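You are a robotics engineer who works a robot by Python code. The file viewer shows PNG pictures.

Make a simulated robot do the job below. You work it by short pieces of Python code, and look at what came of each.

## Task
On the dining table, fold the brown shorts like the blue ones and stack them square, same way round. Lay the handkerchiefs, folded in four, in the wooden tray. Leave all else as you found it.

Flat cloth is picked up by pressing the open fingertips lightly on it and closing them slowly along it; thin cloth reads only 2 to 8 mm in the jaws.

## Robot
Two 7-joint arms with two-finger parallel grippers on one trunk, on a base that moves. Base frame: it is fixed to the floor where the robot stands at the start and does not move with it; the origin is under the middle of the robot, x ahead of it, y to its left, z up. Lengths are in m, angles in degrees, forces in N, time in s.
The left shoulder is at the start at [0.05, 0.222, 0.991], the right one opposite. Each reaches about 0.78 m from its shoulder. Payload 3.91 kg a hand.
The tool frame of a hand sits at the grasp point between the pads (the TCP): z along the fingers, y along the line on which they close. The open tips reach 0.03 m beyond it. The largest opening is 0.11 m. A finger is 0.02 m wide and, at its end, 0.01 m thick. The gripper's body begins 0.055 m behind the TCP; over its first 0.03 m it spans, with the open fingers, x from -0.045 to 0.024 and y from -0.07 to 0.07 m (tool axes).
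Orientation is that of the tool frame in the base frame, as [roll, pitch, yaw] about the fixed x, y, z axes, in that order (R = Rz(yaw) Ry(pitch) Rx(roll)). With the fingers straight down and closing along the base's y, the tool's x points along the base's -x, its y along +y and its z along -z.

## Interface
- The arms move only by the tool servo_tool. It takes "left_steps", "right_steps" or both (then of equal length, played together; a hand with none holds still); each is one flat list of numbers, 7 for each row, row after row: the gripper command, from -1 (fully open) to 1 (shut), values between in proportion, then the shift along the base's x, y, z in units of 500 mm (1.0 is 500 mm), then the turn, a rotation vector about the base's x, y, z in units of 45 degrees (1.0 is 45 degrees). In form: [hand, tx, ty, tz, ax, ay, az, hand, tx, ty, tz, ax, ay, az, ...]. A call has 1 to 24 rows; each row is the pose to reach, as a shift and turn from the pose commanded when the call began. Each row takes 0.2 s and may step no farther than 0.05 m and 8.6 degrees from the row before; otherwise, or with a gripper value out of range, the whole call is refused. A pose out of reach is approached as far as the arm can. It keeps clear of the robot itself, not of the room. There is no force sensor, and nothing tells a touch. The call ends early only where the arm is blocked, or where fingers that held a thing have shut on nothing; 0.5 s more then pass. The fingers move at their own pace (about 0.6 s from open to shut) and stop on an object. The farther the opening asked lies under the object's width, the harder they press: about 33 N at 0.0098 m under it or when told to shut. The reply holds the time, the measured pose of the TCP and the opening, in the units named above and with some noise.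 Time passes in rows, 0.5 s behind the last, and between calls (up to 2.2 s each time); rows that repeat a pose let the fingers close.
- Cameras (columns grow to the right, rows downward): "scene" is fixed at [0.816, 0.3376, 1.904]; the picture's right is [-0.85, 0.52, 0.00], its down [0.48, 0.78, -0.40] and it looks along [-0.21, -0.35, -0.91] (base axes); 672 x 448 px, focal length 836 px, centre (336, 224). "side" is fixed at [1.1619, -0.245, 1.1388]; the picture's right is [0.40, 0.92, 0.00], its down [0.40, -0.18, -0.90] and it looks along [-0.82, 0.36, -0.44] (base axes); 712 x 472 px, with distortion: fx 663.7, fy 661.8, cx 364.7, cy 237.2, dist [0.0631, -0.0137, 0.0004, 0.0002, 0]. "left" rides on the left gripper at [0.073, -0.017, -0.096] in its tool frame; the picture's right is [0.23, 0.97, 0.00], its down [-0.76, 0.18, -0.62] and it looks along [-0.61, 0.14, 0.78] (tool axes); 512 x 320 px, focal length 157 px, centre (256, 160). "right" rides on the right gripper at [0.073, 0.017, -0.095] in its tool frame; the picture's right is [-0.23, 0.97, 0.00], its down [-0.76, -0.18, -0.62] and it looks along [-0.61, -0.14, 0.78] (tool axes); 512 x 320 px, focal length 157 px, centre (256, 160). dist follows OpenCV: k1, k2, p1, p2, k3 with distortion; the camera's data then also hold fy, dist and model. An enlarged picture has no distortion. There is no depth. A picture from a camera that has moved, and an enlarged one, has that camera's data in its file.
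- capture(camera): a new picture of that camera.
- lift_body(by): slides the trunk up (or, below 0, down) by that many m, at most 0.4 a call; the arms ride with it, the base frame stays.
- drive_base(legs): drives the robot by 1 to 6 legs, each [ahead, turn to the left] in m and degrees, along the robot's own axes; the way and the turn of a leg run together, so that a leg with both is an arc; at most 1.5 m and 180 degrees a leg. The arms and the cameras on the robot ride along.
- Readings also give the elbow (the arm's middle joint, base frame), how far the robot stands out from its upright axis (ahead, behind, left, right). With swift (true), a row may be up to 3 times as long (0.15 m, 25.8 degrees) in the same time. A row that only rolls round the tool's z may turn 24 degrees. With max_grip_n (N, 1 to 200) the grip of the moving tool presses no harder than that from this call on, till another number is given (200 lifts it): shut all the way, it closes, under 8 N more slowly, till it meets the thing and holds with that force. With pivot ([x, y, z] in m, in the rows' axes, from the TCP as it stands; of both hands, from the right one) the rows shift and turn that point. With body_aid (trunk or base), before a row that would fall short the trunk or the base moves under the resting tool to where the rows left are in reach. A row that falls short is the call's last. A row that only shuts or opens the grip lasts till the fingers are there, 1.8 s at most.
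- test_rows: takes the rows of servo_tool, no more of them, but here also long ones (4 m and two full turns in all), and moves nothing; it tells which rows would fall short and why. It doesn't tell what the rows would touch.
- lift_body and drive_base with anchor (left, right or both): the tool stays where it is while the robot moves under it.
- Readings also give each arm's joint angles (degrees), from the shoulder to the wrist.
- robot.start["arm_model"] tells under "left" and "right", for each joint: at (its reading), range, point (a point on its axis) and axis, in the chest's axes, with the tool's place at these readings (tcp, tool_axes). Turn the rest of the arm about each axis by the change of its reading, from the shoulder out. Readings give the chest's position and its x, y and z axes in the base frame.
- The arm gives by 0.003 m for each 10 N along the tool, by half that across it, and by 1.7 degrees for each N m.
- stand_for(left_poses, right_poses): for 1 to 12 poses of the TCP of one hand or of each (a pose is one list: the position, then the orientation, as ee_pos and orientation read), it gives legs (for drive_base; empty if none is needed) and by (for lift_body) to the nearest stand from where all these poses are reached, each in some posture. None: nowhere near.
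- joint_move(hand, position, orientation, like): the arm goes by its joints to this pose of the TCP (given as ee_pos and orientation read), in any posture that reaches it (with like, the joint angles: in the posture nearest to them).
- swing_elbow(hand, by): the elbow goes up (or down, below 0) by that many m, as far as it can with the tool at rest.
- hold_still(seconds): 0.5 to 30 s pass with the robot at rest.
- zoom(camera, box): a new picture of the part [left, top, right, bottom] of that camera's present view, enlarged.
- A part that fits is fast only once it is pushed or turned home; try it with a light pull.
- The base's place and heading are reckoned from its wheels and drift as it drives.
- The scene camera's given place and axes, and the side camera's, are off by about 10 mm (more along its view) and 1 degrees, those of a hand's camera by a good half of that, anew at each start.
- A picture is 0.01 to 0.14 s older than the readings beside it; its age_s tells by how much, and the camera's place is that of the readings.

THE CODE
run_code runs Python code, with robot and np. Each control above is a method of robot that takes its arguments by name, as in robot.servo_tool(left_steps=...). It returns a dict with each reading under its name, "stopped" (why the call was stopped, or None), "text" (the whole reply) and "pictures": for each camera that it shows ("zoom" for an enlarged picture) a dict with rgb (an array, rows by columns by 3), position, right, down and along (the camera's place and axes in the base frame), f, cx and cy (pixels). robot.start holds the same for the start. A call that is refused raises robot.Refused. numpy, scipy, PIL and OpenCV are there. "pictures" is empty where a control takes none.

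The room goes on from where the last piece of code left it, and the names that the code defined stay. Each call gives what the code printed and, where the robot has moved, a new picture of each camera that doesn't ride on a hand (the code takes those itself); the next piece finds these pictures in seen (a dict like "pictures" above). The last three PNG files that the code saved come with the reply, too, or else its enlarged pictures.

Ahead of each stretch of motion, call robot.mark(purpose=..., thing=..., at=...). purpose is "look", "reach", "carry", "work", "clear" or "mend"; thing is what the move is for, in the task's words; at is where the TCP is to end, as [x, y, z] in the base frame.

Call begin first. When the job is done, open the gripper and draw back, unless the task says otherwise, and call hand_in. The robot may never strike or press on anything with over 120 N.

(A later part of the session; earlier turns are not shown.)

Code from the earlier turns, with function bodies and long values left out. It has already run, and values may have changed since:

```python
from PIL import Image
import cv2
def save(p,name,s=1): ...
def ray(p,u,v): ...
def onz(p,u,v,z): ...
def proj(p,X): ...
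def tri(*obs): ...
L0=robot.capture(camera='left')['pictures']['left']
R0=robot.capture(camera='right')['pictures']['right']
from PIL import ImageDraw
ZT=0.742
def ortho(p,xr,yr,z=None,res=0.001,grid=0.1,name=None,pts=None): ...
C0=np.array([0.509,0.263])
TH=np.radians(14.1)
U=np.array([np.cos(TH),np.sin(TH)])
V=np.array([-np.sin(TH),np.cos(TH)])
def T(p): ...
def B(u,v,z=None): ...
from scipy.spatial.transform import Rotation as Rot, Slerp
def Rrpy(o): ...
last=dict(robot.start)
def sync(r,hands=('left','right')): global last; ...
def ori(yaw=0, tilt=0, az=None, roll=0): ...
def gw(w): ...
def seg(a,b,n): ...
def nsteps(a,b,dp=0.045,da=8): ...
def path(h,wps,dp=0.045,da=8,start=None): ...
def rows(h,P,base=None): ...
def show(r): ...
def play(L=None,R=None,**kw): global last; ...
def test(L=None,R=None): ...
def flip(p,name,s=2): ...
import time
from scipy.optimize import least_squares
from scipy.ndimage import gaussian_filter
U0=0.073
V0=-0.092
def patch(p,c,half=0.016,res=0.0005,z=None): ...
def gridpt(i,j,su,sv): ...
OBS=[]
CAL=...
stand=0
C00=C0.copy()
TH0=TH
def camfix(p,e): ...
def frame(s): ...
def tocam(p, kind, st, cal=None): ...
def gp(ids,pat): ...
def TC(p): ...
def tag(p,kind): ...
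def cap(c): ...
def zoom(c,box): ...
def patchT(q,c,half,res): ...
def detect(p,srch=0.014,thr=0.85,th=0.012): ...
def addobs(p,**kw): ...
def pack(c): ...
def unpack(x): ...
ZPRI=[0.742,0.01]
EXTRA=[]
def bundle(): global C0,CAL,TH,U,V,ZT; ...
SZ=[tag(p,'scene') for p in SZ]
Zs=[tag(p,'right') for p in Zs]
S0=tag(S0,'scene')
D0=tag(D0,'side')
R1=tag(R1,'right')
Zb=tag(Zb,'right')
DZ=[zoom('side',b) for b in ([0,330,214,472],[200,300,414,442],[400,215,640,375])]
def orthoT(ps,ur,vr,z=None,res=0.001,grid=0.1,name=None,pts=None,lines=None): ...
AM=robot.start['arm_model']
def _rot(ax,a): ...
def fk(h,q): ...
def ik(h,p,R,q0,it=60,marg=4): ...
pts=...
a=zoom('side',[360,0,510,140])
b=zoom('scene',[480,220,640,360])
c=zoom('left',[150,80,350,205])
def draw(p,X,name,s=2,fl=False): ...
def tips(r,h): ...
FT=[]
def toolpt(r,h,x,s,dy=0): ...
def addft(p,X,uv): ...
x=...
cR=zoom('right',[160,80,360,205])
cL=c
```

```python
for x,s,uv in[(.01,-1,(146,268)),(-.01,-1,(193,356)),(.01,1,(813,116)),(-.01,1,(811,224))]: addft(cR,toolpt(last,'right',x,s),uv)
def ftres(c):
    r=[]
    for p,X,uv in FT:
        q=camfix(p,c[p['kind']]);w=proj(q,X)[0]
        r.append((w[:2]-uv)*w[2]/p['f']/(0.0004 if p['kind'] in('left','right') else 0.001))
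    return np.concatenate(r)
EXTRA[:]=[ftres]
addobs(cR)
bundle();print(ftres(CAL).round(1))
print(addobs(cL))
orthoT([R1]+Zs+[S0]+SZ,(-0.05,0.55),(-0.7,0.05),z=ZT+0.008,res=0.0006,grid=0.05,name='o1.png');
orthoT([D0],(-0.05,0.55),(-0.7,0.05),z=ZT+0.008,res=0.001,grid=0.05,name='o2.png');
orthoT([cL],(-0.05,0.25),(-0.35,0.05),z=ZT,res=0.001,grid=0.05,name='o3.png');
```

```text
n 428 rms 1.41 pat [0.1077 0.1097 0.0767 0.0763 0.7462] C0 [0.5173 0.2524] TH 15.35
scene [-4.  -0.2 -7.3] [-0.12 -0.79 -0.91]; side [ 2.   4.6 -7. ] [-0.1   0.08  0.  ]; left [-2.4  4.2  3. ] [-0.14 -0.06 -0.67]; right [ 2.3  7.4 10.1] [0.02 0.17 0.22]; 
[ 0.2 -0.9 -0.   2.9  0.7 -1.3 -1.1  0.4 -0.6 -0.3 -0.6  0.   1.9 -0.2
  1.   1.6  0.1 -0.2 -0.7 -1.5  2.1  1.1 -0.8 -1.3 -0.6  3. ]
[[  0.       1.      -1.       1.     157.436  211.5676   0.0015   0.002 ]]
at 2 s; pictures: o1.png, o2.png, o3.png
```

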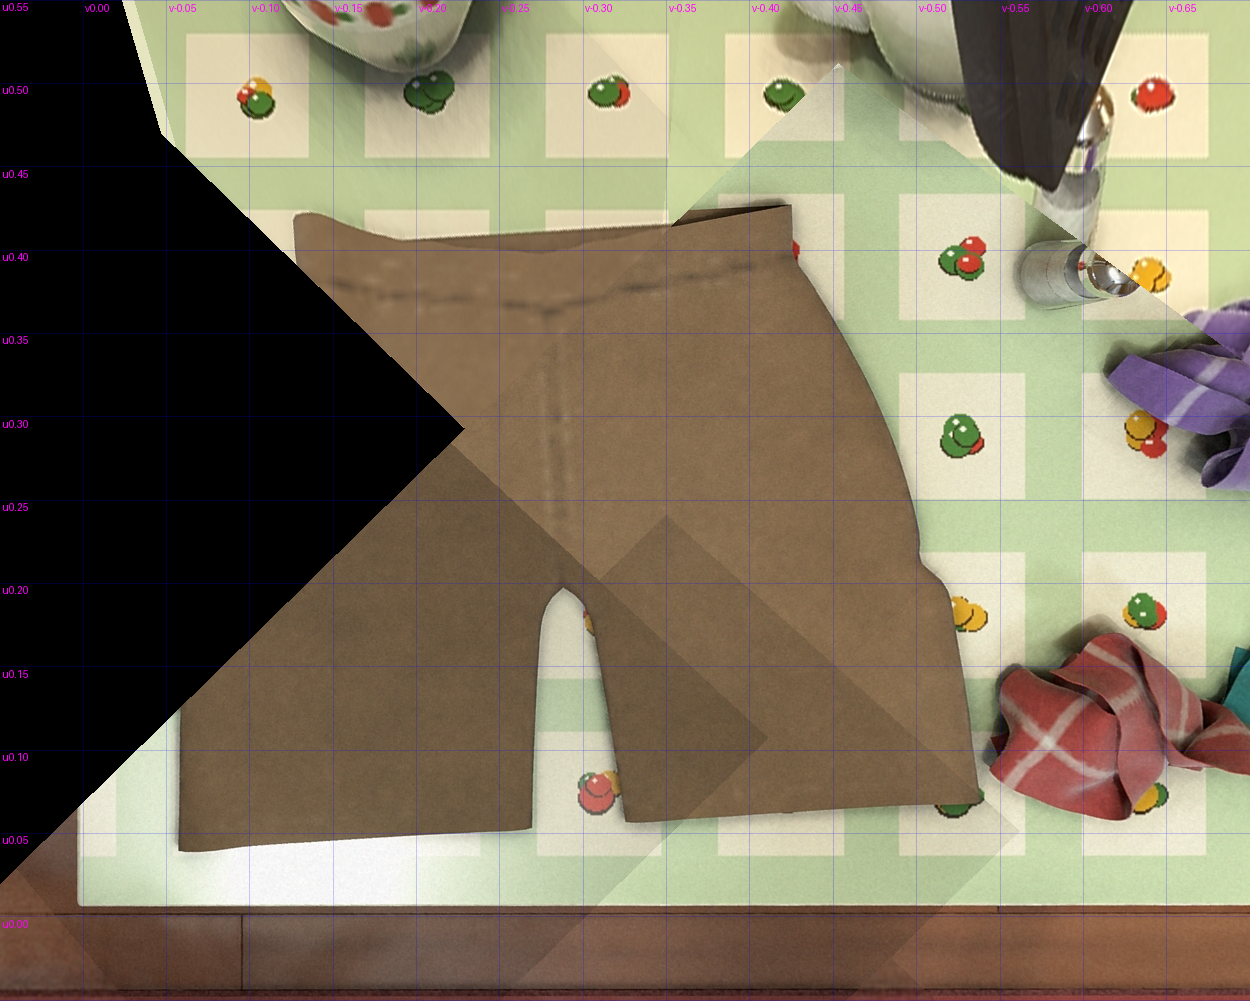

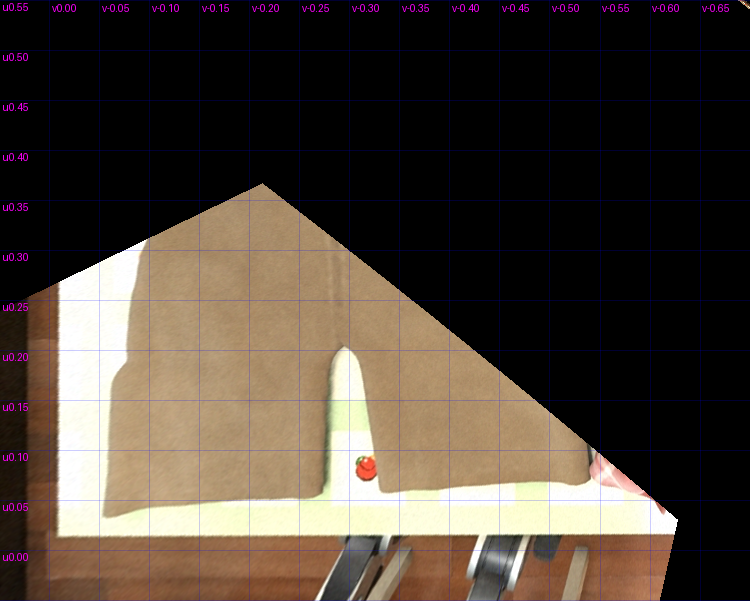

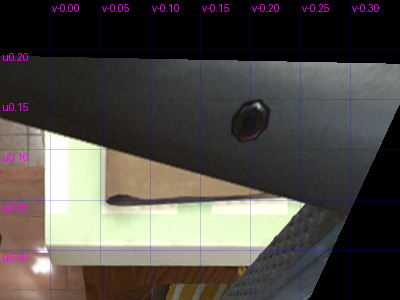

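```python
L0=tag(L0,'left');R0=tag(R0,'right')
Lz=zoom('left',[20,40,280,202])
for z in (0.44,):
    orthoT([Lz],(-0.3,0.3),(-1.1,0.1),z=z,res=0.001,grid=0.05,name='o1.png')
    orthoT([R0],(-0.6,0.3),(-1.1,0.1),z=z,res=0.001,grid=0.05,name='o2.png')
    orthoT([S0],(-0.7,0.0),(-0.6,0.3),z=0.41,res=0.001,grid=0.05,name='o3.png')
print(T([0,0]),np.degrees(TH))
```

```text
[-0.5657 -0.1065] 15.348699743020898
at 2 s; pictures: o1.png, o2.png, o3.png
```

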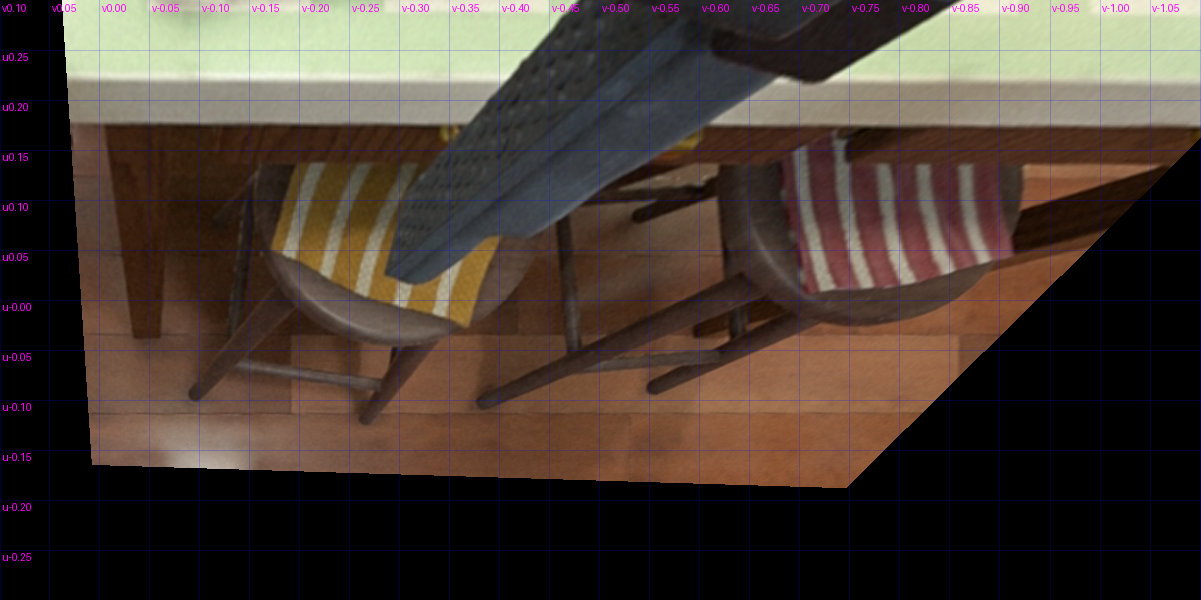

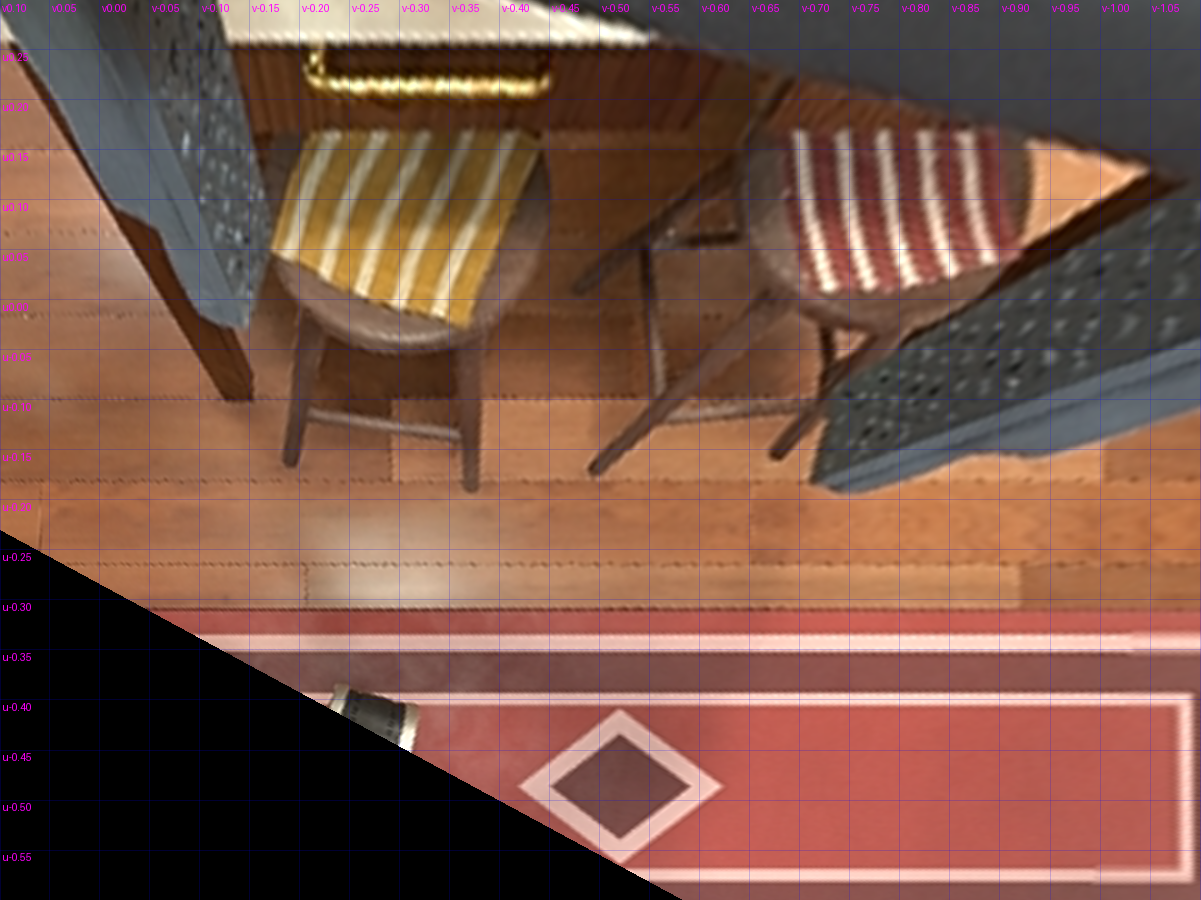

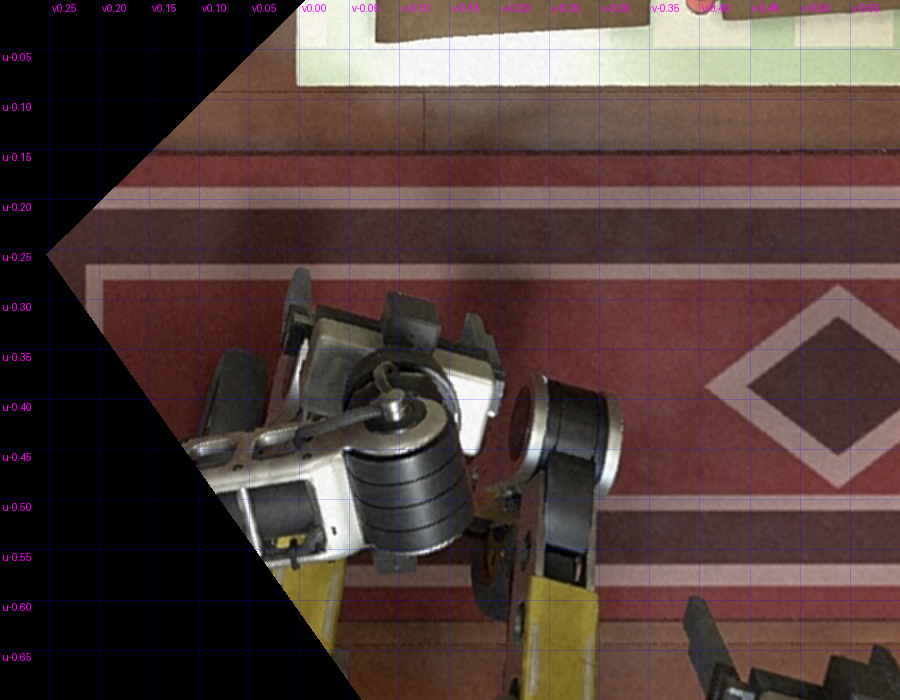

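```python
def oriT(yaw=0,tilt=0,az=None,roll=0):
    # table-frame orientation; roll swings the fingertips toward +v (about u) afterwards
    return Rot.from_euler('x',roll,degrees=True)*ori(yaw,tilt,az)
def chk(st,h,tip,R,q0,zc=0.991,pr=True):
    Rs=Rot.from_euler('z',st[2],degrees=True)
    tcp=np.array(tip)-R.apply([0,0,0.03])
    p=Rs.inv().apply(tcp-[st[0],st[1],zc]);q,e,pts=ik(h,p,Rs.inv()*R,q0,it=100)
    W=Rs.apply(pts)+[st[0],st[1],zc]
    if pr:print(h,np.array(tip),'err %.4f'%e,q.round(0),'elbow',W[3].round(2),'wrist',W[5].round(2),'ext %.3f'%np.linalg.norm(pts[5]-pts[1]))
    return q,e,W
st=(-0.295,-0.24,-20)
for fl in(0,180):
    print('flip',fl)
    q=np.array(last['left_joint angles']);q[6]-=fl
    for tip,R in[((0.375,-0.145,0.75),oriT(3+fl,25,3)),((0.385,-0.28,0.86),oriT(3+fl,30,3)),((0.39,-0.39,0.765),oriT(3+fl,38,3,15))]:
        q,e,W=chk(st,'left',tip,R,q)
    q=np.array(robot.start['right_joint angles']);q[6]+=fl
    for tip,R in[((0.07,-0.085,0.75),oriT(3+fl,20,3)),((0.08,-0.29,0.92),oriT(3+fl,20,3)),((0.095,-0.49,0.765),oriT(3+fl,20,3,40))]:
        q,e,W=chk(st,'right',tip,R,q)
```

```text
flip 0
left [ 0.375 -0.145  0.75 ] err 0.0001 [  91.   47. -100.   82.   69.  -69.   64.] elbow [0.1  0.07 0.99] wrist [ 0.28 -0.15  0.95] ext 0.467
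left [ 0.385 -0.28   0.86 ] err 0.0001 [100.  25. -96.  67.  71. -80.  67.] elbow [ 0.12 -0.04  1.04] wrist [ 0.27 -0.29  1.05] ext 0.510
left [ 0.39  -0.39   0.765] err 0.0003 [  86.  -13. -105.   21.   61.  -73.   60.] elbow [ 0.07 -0.22  0.97] wrist [ 0.25 -0.44  0.93] ext 0.583
right [ 0.07  -0.085  0.75 ] err 0.0829 [  74.  -19.  -87.   88. -123.   94.  -92.] elbow [-0.03 -0.45  0.98] wrist [ 0.   -0.17  0.95] ext 0.446
right [ 0.08 -0.29  0.92] err 0.0000 [  90.   -0.  -64.  103. -105.  111. -107.] elbow [-0.04 -0.55  1.  ] wrist [ 0.   -0.29  1.13] ext 0.395
right [ 0.095 -0.49   0.765] err 0.0000 [  46.   48.  -46.  106.  -87.   69. -154.] elbow [-0.25 -0.72  0.86] wrist [ 0.02 -0.63  0.92] ext 0.386
flip 180
left [ 0.375 -0.145  0.75 ] err 0.0001 [  91.   47. -100.   82.   69.  -69. -116.] elbow [0.1  0.07 0.99] wrist [ 0.28 -0.15  0.95] ext 0.467
left [ 0.385 -0.28   0.86 ] err 0.0001 [ 100.   25.  -96.   67.   71.  -80. -113.] elbow [ 0.12 -0.04  1.04] wrist [ 0.28 -0.29  1.05] ext 0.510
left [ 0.39  -0.39   0.765] err 0.0003 [  86.  -13. -105.   21.   61.  -73. -120.] elbow [ 0.07 -0.23  0.97] wrist [ 0.25 -0.44  0.93] ext 0.583
right [ 0.07  -0.085  0.75 ] err 0.0830 [  74.  -19.  -87.   88. -124.   95.   88.] elbow [-0.03 -0.45  0.98] wrist [ 0.   -0.17  0.95] ext 0.446
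right [ 0.08 -0.29  0.92] err 0.0000 [  90.   -0.  -64.  103. -105.  111.   73.] elbow [-0.04 -0.55  1.  ] wrist [ 0.   -0.29  1.13] ext 0.395
right [ 0.095 -0.49   0.765] err 0.0000 [ 46.  48. -46. 106. -87.  69.  26.] elbow [-0.25 -0.72  0.86] wrist [ 0.02 -0.63  0.92] ext 0.386
at 2 s; pictures: none, as the robot has not moved
```

```python
def kneeclear(st):
    Rs=Rot.from_euler('z',st[2],degrees=True)
    K=Rs.apply([[0.215,y,0] for y in(.155,.115,.075,-.075,-.115,-.155)]+[[0.15,.155,0],[0.15,-.155,0]])[:,:2]+st[:2]
    d=[np.linalg.norm(K-c,axis=1).min()-r for c,r in(((0.10,-0.305),0.15),((0.125,-0.775),0.15),((0.085,-0.055),0.04),((0.085,-1.04),0.04))]
    return min(d)
qL0=np.array(robot.start['left_joint angles']);qR0=np.array(robot.start['right_joint angles'])
import itertools
res=[]
for hd,v in itertools.product((-10,-15,-20,-25,-30,-35,-40),(-0.02,-0.07,-0.12,-0.17,-0.22)):
    u=-0.22
    while kneeclear((u,v,hd))<0.035:u-=0.005
    st=(u,v,hd);es=[]
    q=qL0
    for tip,R in[((0.375,-0.145,0.75),oriT(3,20,3)),((0.39,-0.39,0.765),oriT(3,38,3,0))]:
        q,e,W=chk(st,'left',tip,R,q,pr=False);es+=[e,q[1],q[3]]
    q=qR0
    for tip,R in[((0.07,-0.085,0.75),oriT(3,20,3)),((0.095,-0.49,0.765),oriT(3,20,3,35))]:
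        q,e,W=chk(st,'right',tip,R,q,pr=False);es+=[e,q[1],q[3]]
    if max(es[0::3])<0.02:print(np.round(st,3),np.round(es[0::3],3),np.round(es[1::3]),np.round(es[2::3]))
```

```text
[ -0.285  -0.22  -10.   ] [0.    0.014 0.003 0.   ] [ 26. -19. -19.  75.] [ 64.  23.  89. 117.]
[ -0.275  -0.17  -15.   ] [0.   0.02 0.   0.  ] [ 28. -19. -19.  73.] [ 70.  22.  97. 108.]
[ -0.265  -0.17  -20.   ] [0.    0.    0.002 0.   ] [ 38. -14. -19.  65.] [ 80.  27.  96. 106.]
[ -0.25  -0.12 -25.  ] [0.    0.002 0.    0.01 ] [ 39. -19. -19.  46.] [ 84.  15. 105.  98.]
[ -0.245  -0.12  -30.   ] [0.    0.    0.    0.014] [ 47.  -3. -19.  42.] [ 91.  39. 103.  95.]
at 2 s; pictures: none, as the robot has not moved
```

```python
def baseT(r=None):
    x,y,h=(r or last)['robot x, y, heading'];t=T([x,y]);return np.array([t[0],t[1],h-np.degrees(TH)])
def simlegs(s,legs,n=20):
    s=np.array(s,float);out=[s.copy()]
    for d,a in legs:
        for k in range(n):
            h=np.radians(s[2]+a/n/2);s=s+[d/n*np.cos(h),d/n*np.sin(h),a/n];out.append(s.copy())
    return np.array(out)
def twoarcs(s,g):
    f=lambda x:(simlegs(s,[(x[0],x[1]),(x[0],x[2])])[-1]-g)*[100,100,1]
    x=least_squares(f,[np.linalg.norm(np.array(g[:2])-s[:2])/2,0,0]).x
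    return [[float(x[0]),float(x[1])],[float(x[0]),float(x[2])]]
def drive(legs,**kw):
    global stand
    r=robot.drive_base(legs=legs,**kw);sync(r)
    CAL['stands'].append(CAL['stands'][stand].copy());stand=len(CAL['stands'])-1
    show(r);print(baseT(r),r['stands out']);return r
g=(-0.257,-0.145,-24)
legs=twoarcs(baseT(),g);print(legs,min(kneeclear(s) for s in simlegs(baseT(),legs)))
robot.mark(purpose='reach',thing='brown shorts',at=[float(x) for x in B(0.37,-0.145,0.78)])
t0=time.time();r=drive(legs);print(r['text'],time.time()-t0)
R2=cap('right');L2=cap('left');flip(R2,'r.png',2.5);flip(L2,'l.png',2)
```

```text
[[0.1571933267276039, 20.410510882234966], [0.1571933267276039, -29.261811139214064]] 0.04113558540197568
t 9.7 stop stopped in leg 2: the robot was blocked; the commanded pose is now the measured one | L [ 0.0997 -0.0073  0.9118] 0.1101 | R [ 0.156  -0.4865  1.2   ] 0.1101 | chest z 0.9907
[-0.3399 -0.1224 -6.9487] [0.58, 0.29, 0.47, 0.4]
time: 9.7
left_ee_pos: [0.6154, 0.2718, 0.9118]
left_orientation: [-179.9, 0.1, -171.7]
left_width: 0.1101
left_joint angles: [106.3, 42.8, -89.8, 103.2, 104.3, -98.1, 61.4]
left_elbow: [0.429, 0.488, 1.056]
right_ee_pos: [0.7965, -0.1755, 1.2]
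right_orientation: [-179.9, 27.8, 173.5]
right_width: 0.1101
right_joint angles: [136.9, 27.7, -100.1, 45.5, -83.8, 103.9, -150.7]
right_elbow: [0.506, -0.262, 1.187]
trunk travel left (down, up): [-0.233, 0.25]
robot x, y, heading: [0.2219, 0.0444, 8.4]
stands out: [0.58, 0.29, 0.47, 0.4]
chest position: [0.2188, 0.0425, 0.9907]
chest axes: [[0.9893, 0.1461, 0.0002], [-0.1461, 0.9893, 0.0], [-0.0002, 0.0, 1.0]]
stopped in leg 2: the robot was blocked; the commanded pose is now the measured one 5.604921579360962
at 10 s; pictures: scene, side, r.png, l.png
```

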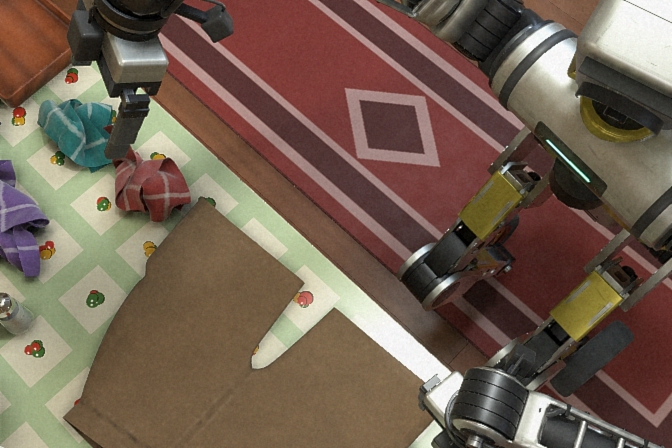

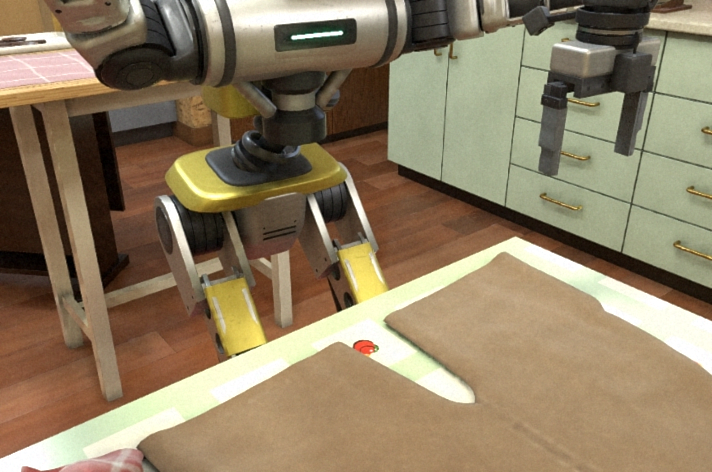

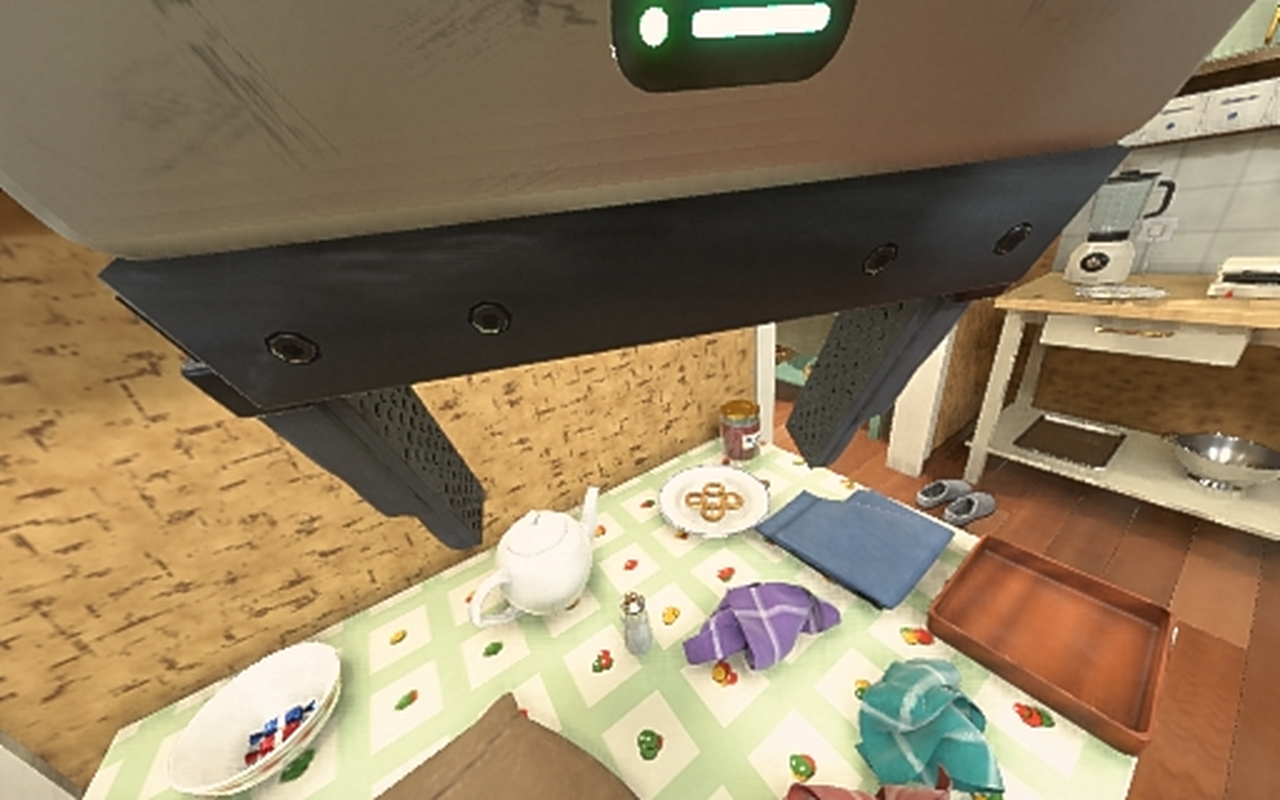

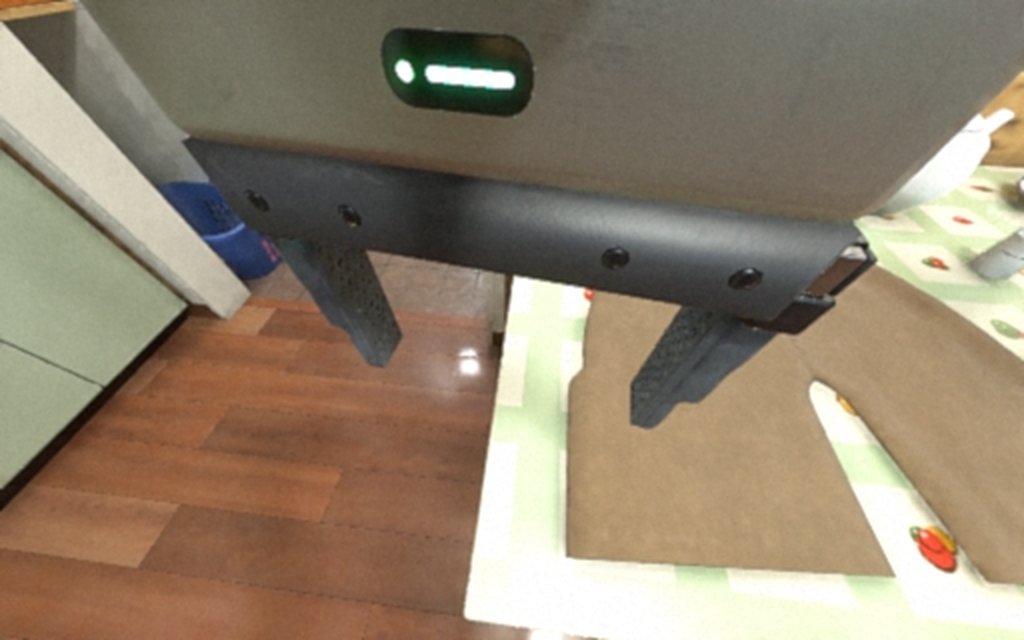

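```python
Z2=[zoom('right',[x,y,x+144,y+90]) for x in (110,240,370) for y in (0,60)]
ZL=[zoom('left',[x,y,x+240,y+150]) for x in (0,100) for y in (0,)]
for p in [R2,L2]+Z2+ZL:
    d=addobs(p);print(len(d),d[:,6:].mean(0) if len(d) else '')
bundle();print(baseT())
a=zoom('scene',[350,130,672,420]);save(a,'a.png',2)
b=zoom('side',[130,120,430,380]);save(b,'b.png',1.6)
S1=cap('scene')
orthoT([S1],(-0.7,0.1),(-0.6,0.3),z=0.41,res=0.001,grid=0.05,name='o3.png');
```

```text
Traceback (most recent call last):
  File "code19", line 2, in <module>
    Z2=[zoom('right',[x,y,x+144,y+90]) for x in (110,240,370) for y in (0,60)]
        ~~~~^^^^^^^^^^^^^^^^^^^^^^^^^^
  File "code11", line 31, in zoom
    def zoom(c,box): return tag(robot.zoom(camera=c,box=[float(b) for b in box])['pictures']['zoom'],c)
                                ~~~~~~~~~~^^^^^^^^^^^^^^^^^^^^^^^^^^^^^^^^^^^^^^
Refused: 514.0 is not a number from 0 to 512
at 10 s; pictures: 047_zoom.png, 048_zoom.png, 049_zoom.png
```

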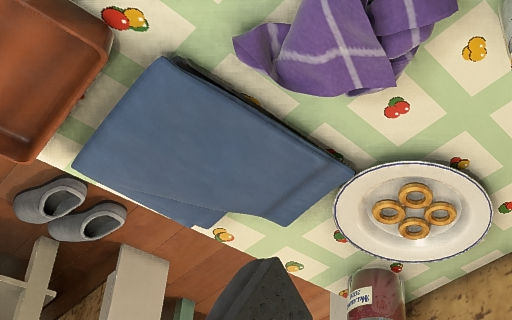

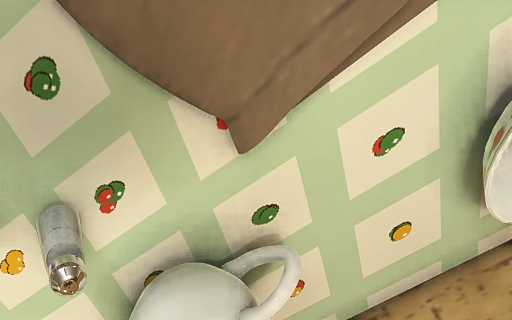

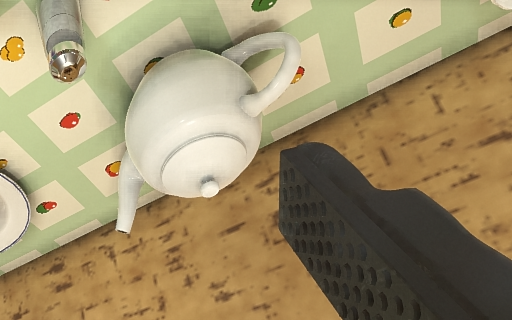

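```python
SIZE=dict(scene=(672,448),side=(712,472),left=(512,320),right=(512,320))
def zoom(c,box):
    w,h=SIZE[c];b=np.array(box,float)
    b[[0,2]]+=max(0,-b[0])-max(0,b[2]-w);b[[1,3]]+=max(0,-b[1])-max(0,b[3]-h)
    b=np.clip(b,0,[w,h,w,h])
    return tag(robot.zoom(camera=c,box=[float(x) for x in b])['pictures']['zoom'],c)
Z2=[zoom('right',[x,y,x+144,y+90]) for x in (30,130,240,368) for y in (0,60)]
ZL=[zoom('left',[x,y,x+240,y+150]) for x in (0,100) for y in (0,)]
for p in [R2,L2]+Z2+ZL:
    d=addobs(p);print(len(d),d[:,6:].mean(0) if len(d) else '')
bundle();print(baseT())
a=zoom('scene',[350,130,672,420]);save(a,'a.png',2)
b=zoom('side',[130,120,430,380]);save(b,'b.png',1.6)
S1=cap('scene')
orthoT([S1],(-0.7,0.1),(-0.6,0.3),z=0.41,res=0.001,grid=0.05,name='o3.png');
```

```text
52 [0.0044 0.0068]
10 [0.0025 0.0087]
0 
2 [0.0013 0.0025]
9 [0.004  0.0049]
20 [0.0057 0.0062]
21 [0.0035 0.0077]
11 [0.0046 0.0082]
1 [0.001  0.0085]
0 
0 
0 
n 685 rms 2.01 pat [0.1083 0.1099 0.0768 0.0766 0.7472] C0 [0.517  0.2589] TH 15.6
scene [-10.5  -1.5 -14.8] [-0.2  -0.51 -0.95]; side [ 3.2  3.1 -5.7] [-0.2   0.05 -0.15]; left [-1.9  4.8  2.2] [-0.02 -0.22 -0.84]; right [ 2.   6.7 10.6] [-0.13  0.25  0.38]; 
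[-0.3419 -0.1272 -7.2029]
at 10 s; pictures: a.png, b.png, o3.png
```

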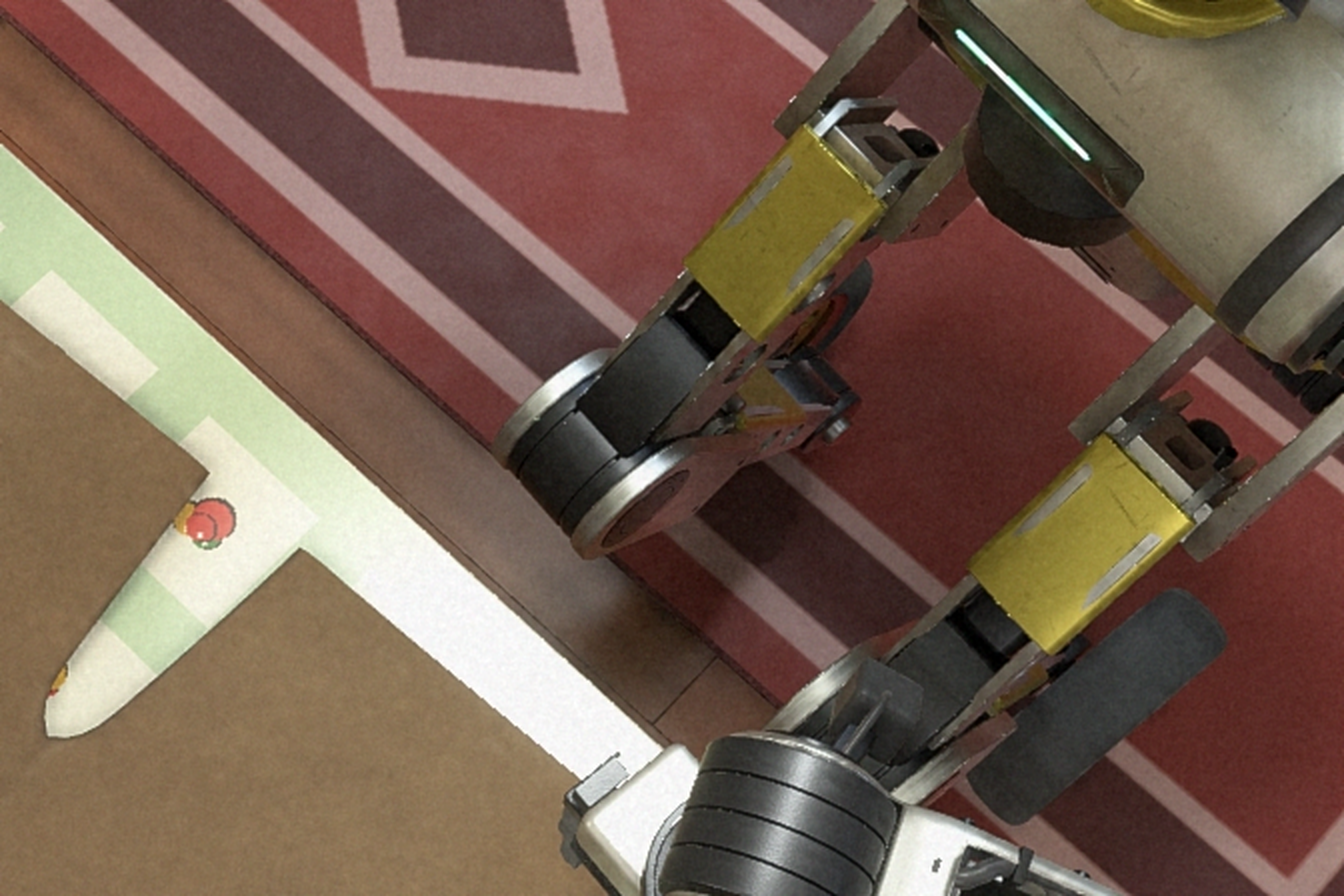

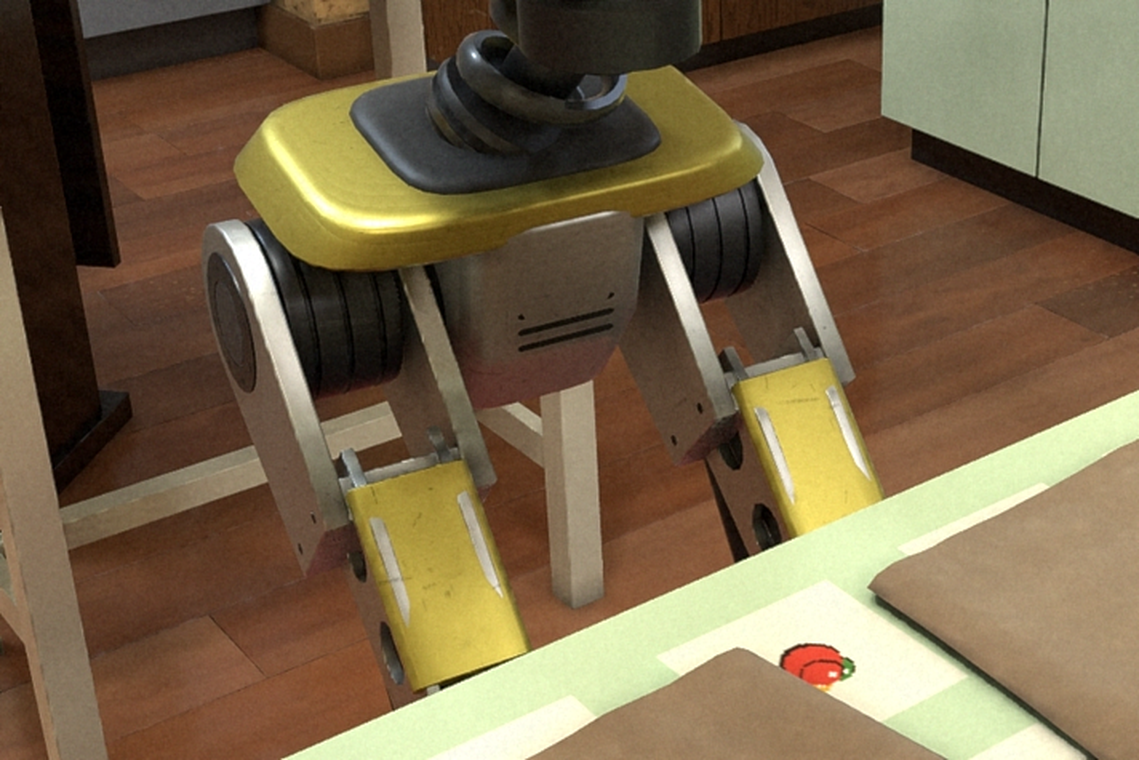

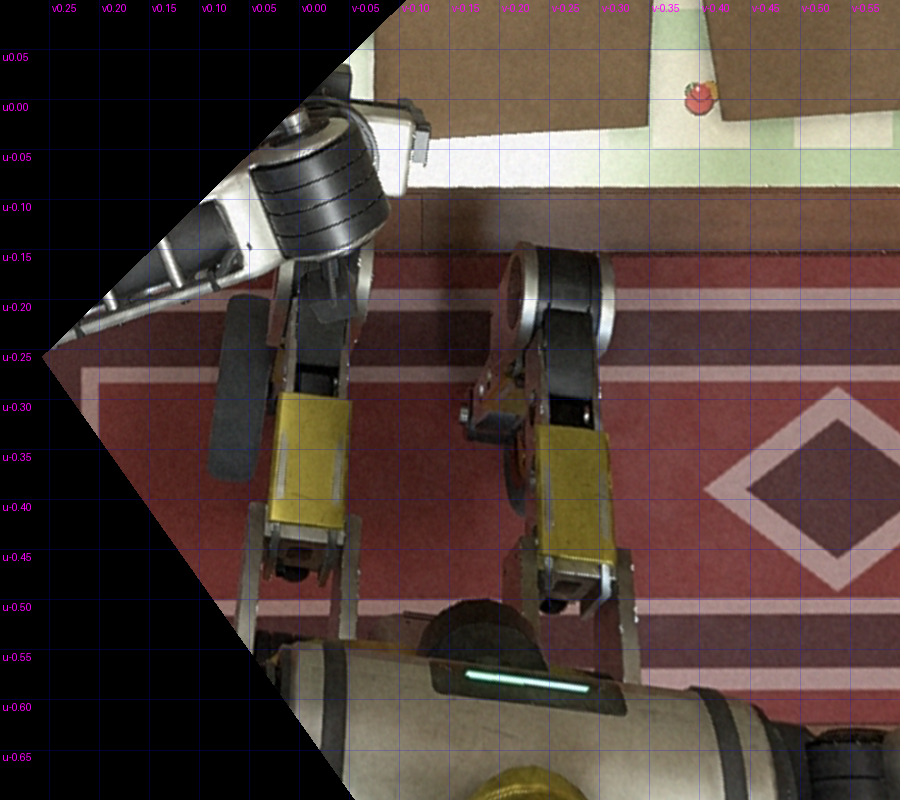

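```python
bx,by,bh=last['robot x, y, heading'];Rb=Rot.from_euler('z',bh,degrees=True)
def RB(p): return Rb.apply(p)+[bx,by,0]
for tgt in ([0.10,0.12,0.42],[0.10,0.12,0.33],[0.0,0.12,0.30],[0.12,0.25,0.28]):
    wp=[(RB([0.36,0.25,0.6]),ori(bh),1,4),(RB([0.34,tgt[1],tgt[2]+0.03]),ori(bh),1,3),(RB(tgt),ori(bh),1,16)]
    P=path('left',wp)
    print(tgt,[np.round(Rb.inv().apply(p[0]-[bx,by,0]),3)[0] for p in P[6:]]);test(L=P)
```

```text
[0.1, 0.12, 0.42] [np.float64(0.34), np.float64(0.325), np.float64(0.31), np.float64(0.295), np.float64(0.28), np.float64(0.265), np.float64(0.25), np.float64(0.235), np.float64(0.22), np.float64(0.205), np.float64(0.19), np.float64(0.175), np.float64(0.16), np.float64(0.145), np.float64(0.13), np.float64(0.115), np.float64(0.1)]
left hand would fall short: row 10, 11, 12, 13, 14, 15, 16, 17, 18, 19, 20, 21, 22, 23 (row 10: the arm would meet the robot's body; short by 0.009 m and 0.0 degrees; no clear posture reaches the last pose from here; it does with the base -0.3 m ahead and 0.0 to the left; with body_aid the robot looks for a place from which the rows are in reach)
[0.1, 0.12, 0.33] [np.float64(0.34), np.float64(0.325), np.float64(0.31), np.float64(0.295), np.float64(0.28), np.float64(0.265), np.float64(0.25), np.float64(0.235), np.float64(0.22), np.float64(0.205), np.float64(0.19), np.float64(0.175), np.float64(0.16), np.float64(0.145), np.float64(0.13), np.float64(0.115), np.float64(0.1)]
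left hand would fall short: row 10, 11, 12, 13, 14, 15, 16, 17, 18, 19, 20, 21, 22, 23 (row 10: the arm would meet the robot's body; short by 0.016 m and 0.0 degrees; no clear posture reaches the last pose from here; it does with the base -0.3 m ahead and 0.0 to the left and the trunk moved by -0.15; with body_aid the robot looks for a place from which the rows are in reach)
[0.0, 0.12, 0.3] [np.float64(0.34), np.float64(0.319), np.float64(0.297), np.float64(0.276), np.float64(0.255), np.float64(0.234), np.float64(0.212), np.float64(0.191), np.float64(0.17), np.float64(0.149), np.float64(0.128), np.float64(0.106), np.float64(0.085), np.float64(0.064), np.float64(0.043), np.float64(0.021), np.float64(0.0)]
left hand would fall short: row 7, 8, 9, 10, 11, 12, 13, 14, 15, 16, 17, 18, 19, 20, 21, 22, 23 (row 7: the arm would meet the robot's body; short by 0.008 m and 0.0 degrees; no clear posture reaches the last pose from here; it does with the base -0.45 m ahead and 0.0 to the left and the trunk moved by -0.15; with body_aid the robot looks for a place from which the rows are in reach)
[0.12, 0.25, 0.28] [np.float64(0.34), np.float64(0.326), np.float64(0.312), np.float64(0.299), np.float64(0.285), np.float64(0.271), np.float64(0.257), np.float64(0.244), np.float64(0.23), np.float64(0.216), np.float64(0.202), np.float64(0.189), np.float64(0.175), np.float64(0.161), np.float64(0.147), np.float64(0.134), np.float64(0.12)]
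left hand would fall short: row 11, 12, 13, 14, 15, 16, 17, 18, 19, 20, 21, 22, 23 (row 11: the arm would meet the robot's body; short by 0.008 m and 0.0 degrees; no clear posture reaches the last pose from here; it does with the base -0.2 m ahead and 0.0 to the left and the trunk moved by -0.15; with body_aid the robot looks for a place from which the rows are in reach)
at 10 s; pictures: scene, side
```

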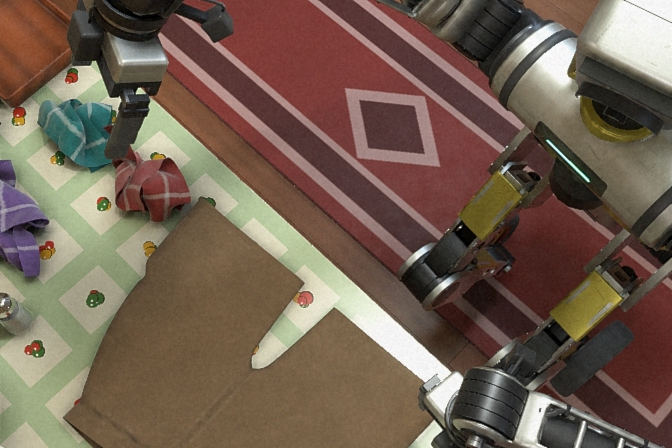

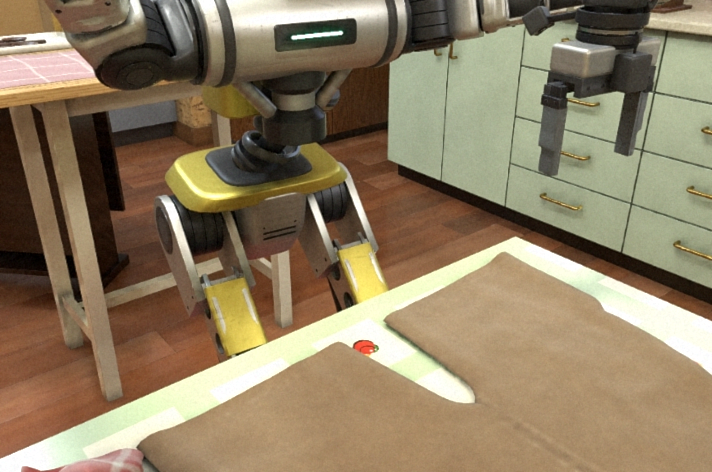

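```python
import re
def quiet(L=None,R=None):
    a={}
    if L:a['left_steps']=rows('left',L)
    if R:a['right_steps']=rows('right',R)
    return robot.test_rows(**a)['text']
def probe(y,z,tilt=25):
    R=ori(bh-180+1,tilt,bh+180)
    off=R.apply([0,0,0.03])
    wp=[(RB([0.38,0.25,0.7]),ori(bh-90),1,2),(RB([0.38,0.2,0.55]),ori(bh-179),1,2),(RB([0.35,y,z])-off,R,1,2),(RB([0.08,y,z])-off,R,1,18)]
    P=path('left',wp);t=quiet(L=P)
    m=re.search(r'\(row (\d+): ([^;]*); short by ([\d.]+)',t)
    if not m: return t
    k=int(m.group(1));x=Rb.inv().apply(P[k-1][0]+off-[bx,by,0])[0]
    return k,round(float(x+float(m.group(3))),3),m.group(2)
for y in (0.0,0.115,0.2,0.26):
    for z in (0.32,0.38,0.44,0.52):
        print(y,z,probe(y,z))
```

```text
0.0 0.32 (6, 0.421, 'the arm is stretched')
0.0 0.38 (6, 0.377, 'the arm is stretched')
0.0 0.44 (16, 0.218, "the arm would meet the robot's body")
0.0 0.52 (16, 0.218, "the arm would meet the robot's body")
0.115 0.32 (6, 0.387, 'the arm is stretched')
0.115 0.38 (10, 0.297, "the arm would meet the robot's body")
0.115 0.44 (16, 0.218, "the arm would meet the robot's body")
0.115 0.52 (16, 0.218, "the arm would meet the robot's body")
0.2 0.32 (6, 0.378, 'the arm is stretched')
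0.2 0.38 (12, 0.268, "the arm would meet the robot's body")
0.2 0.44 (16, 0.215, "the arm would meet the robot's body")
0.2 0.52 (16, 0.215, "the arm would meet the robot's body")
0.26 0.32 (6, 0.38, 'joint 7 at its end (1 is at the shoulder)')
0.26 0.38 (15, 0.227, "the arm would meet the robot's body")
0.26 0.44 (16, 0.204, "the arm would meet the robot's body")
0.26 0.52 (16, 0.204, "the arm would meet the robot's body")
at 10 s; pictures: scene, side
```

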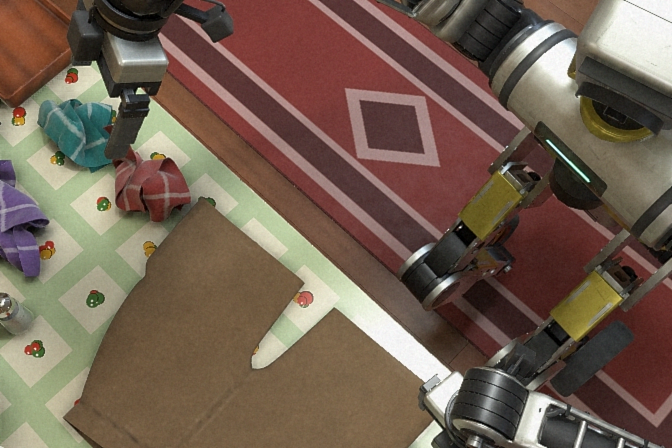

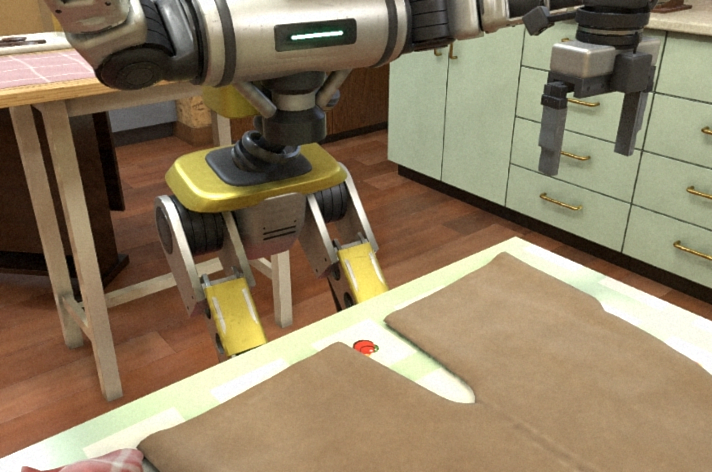

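```python
FEET=np.array([(-0.03,-0.13),(-0.075,-0.435),(-0.045,-0.65),(-0.015,-0.95),(-0.03,-0.28),(-0.01,-0.8)])
def clear(s): return min(np.linalg.norm(FEET-s[:2],axis=1).min()-0.012,np.linalg.norm(np.array(s[:2])-(0.10,-0.305))-0.15,np.linalg.norm(np.array(s[:2])-(0.125,-0.775))-0.15)-0.29
print(clear(baseT()))
s=baseT()
for hd in(-18,-22):
    st=(s[0],s[1],hd);print(hd)
    q=qL0
    for tip,R in[((0.375,-0.145,0.75),oriT(3,30,3)),((0.385,-0.255,0.85),oriT(3,42,3))]: q,e,W=chk(st,'left',tip,R,q)
    qa=q;q=qR0
    for tip,R in[((0.07,-0.08,0.75),oriT(15,32,15)),((0.08,-0.27,0.90),oriT(8,32,8))]: q,e,W=chk(st,'right',tip,R,q)
    qb=q
st=(s[0],s[1],-48);q=qa
for tip,R in[((0.385,-0.255,0.85),oriT(3,42,3)),((0.39,-0.39,0.765),oriT(3,40,3,15))]: q,e,W=chk(st,'left',tip,R,q)
q=qb
for tip,R in[((0.08,-0.27,0.90),oriT(8,32,8)),((0.095,-0.49,0.765),oriT(0,32,0,35))]: q,e,W=chk(st,'right',tip,R,q)
Zb2=zoom('right',[124,70,214,130]);
orthoT([Zb2],(0.15,0.5),(-1.15,-0.8),z=0.77,res=0.0005,grid=0.05,name='o1.png');flip(Zb2,'zb.png',2.5)
orthoT([Zb],(0.15,0.5),(-1.15,-0.8),z=0.77,res=0.0005,grid=0.05,name='o2.png');
```

```text
0.00996027743927913
-18
left [ 0.375 -0.145  0.75 ] err 0.0002 [  89.   20. -100.   54.   68.  -65.   62.] elbow [0.07 0.06 0.98] wrist [ 0.26 -0.15  0.94] ext 0.540
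left [ 0.385 -0.255  0.85 ] err 0.0001 [ 95.  -0. -99.  35.  64. -67.  64.] elbow [ 0.05 -0.04  1.02] wrist [ 0.24 -0.26  1.01] ext 0.570
right [ 0.07 -0.08  0.75] err 0.0000 [ 103.  -10. -110.  100. -116.   61.  -91.] elbow [-0.07 -0.37  1.05] wrist [-0.04 -0.11  0.94] ext 0.406
right [ 0.08 -0.27  0.9 ] err 0.0001 [ 121.   26. -103.  115.  -94.   65. -114.] elbow [-0.17 -0.54  1.13] wrist [-0.04 -0.29  1.09] ext 0.348
-22
left [ 0.375 -0.145  0.75 ] err 0.0001 [  90.   28. -100.   61.   67.  -66.   66.] elbow [0.09 0.07 0.99] wrist [ 0.27 -0.15  0.94] ext 0.524
left [ 0.385 -0.255  0.85 ] err 0.0002 [  96.    9. -100.   46.   62.  -70.   70.] elbow [ 0.07 -0.03  1.02] wrist [ 0.24 -0.26  1.01] ext 0.554
right [ 0.07 -0.08  0.75] err 0.0000 [ 103.  -14. -110.   97. -114.   59.  -94.] elbow [-0.09 -0.37  1.05] wrist [-0.04 -0.11  0.94] ext 0.418
right [ 0.08 -0.27  0.9 ] err 0.0001 [ 120.   22. -102.  112.  -93.   63. -116.] elbow [-0.18 -0.53  1.13] wrist [-0.04 -0.29  1.09] ext 0.362
left [ 0.385 -0.255  0.85 ] err 0.0002 [ 104.   57. -105.   86.   56.  -80.   84.] elbow [0.15 0.01 1.03] wrist [ 0.24 -0.26  1.01] ext 0.455
left [ 0.39  -0.39   0.765] err 0.0002 [  87.   12. -107.   23.   62.  -75.   66.] elbow [ 0.08 -0.21  0.97] wrist [ 0.25 -0.44  0.93] ext 0.582
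right [ 0.08 -0.27  0.9 ] err 0.0000 [ 114.   -7.  -95.   88.  -87.   59. -136.] elbow [-0.25 -0.47  1.11] wrist [-0.04 -0.29  1.09] ext 0.449
right [ 0.095 -0.49   0.765] err 0.0445 [  72.   15.  -72.   67.  -83.   60. -168.] elbow [-0.33 -0.54  0.87] wrist [-0.04 -0.58  0.92] ext 0.510
at 10 s; pictures: o1.png, zb.png, o2.png
```

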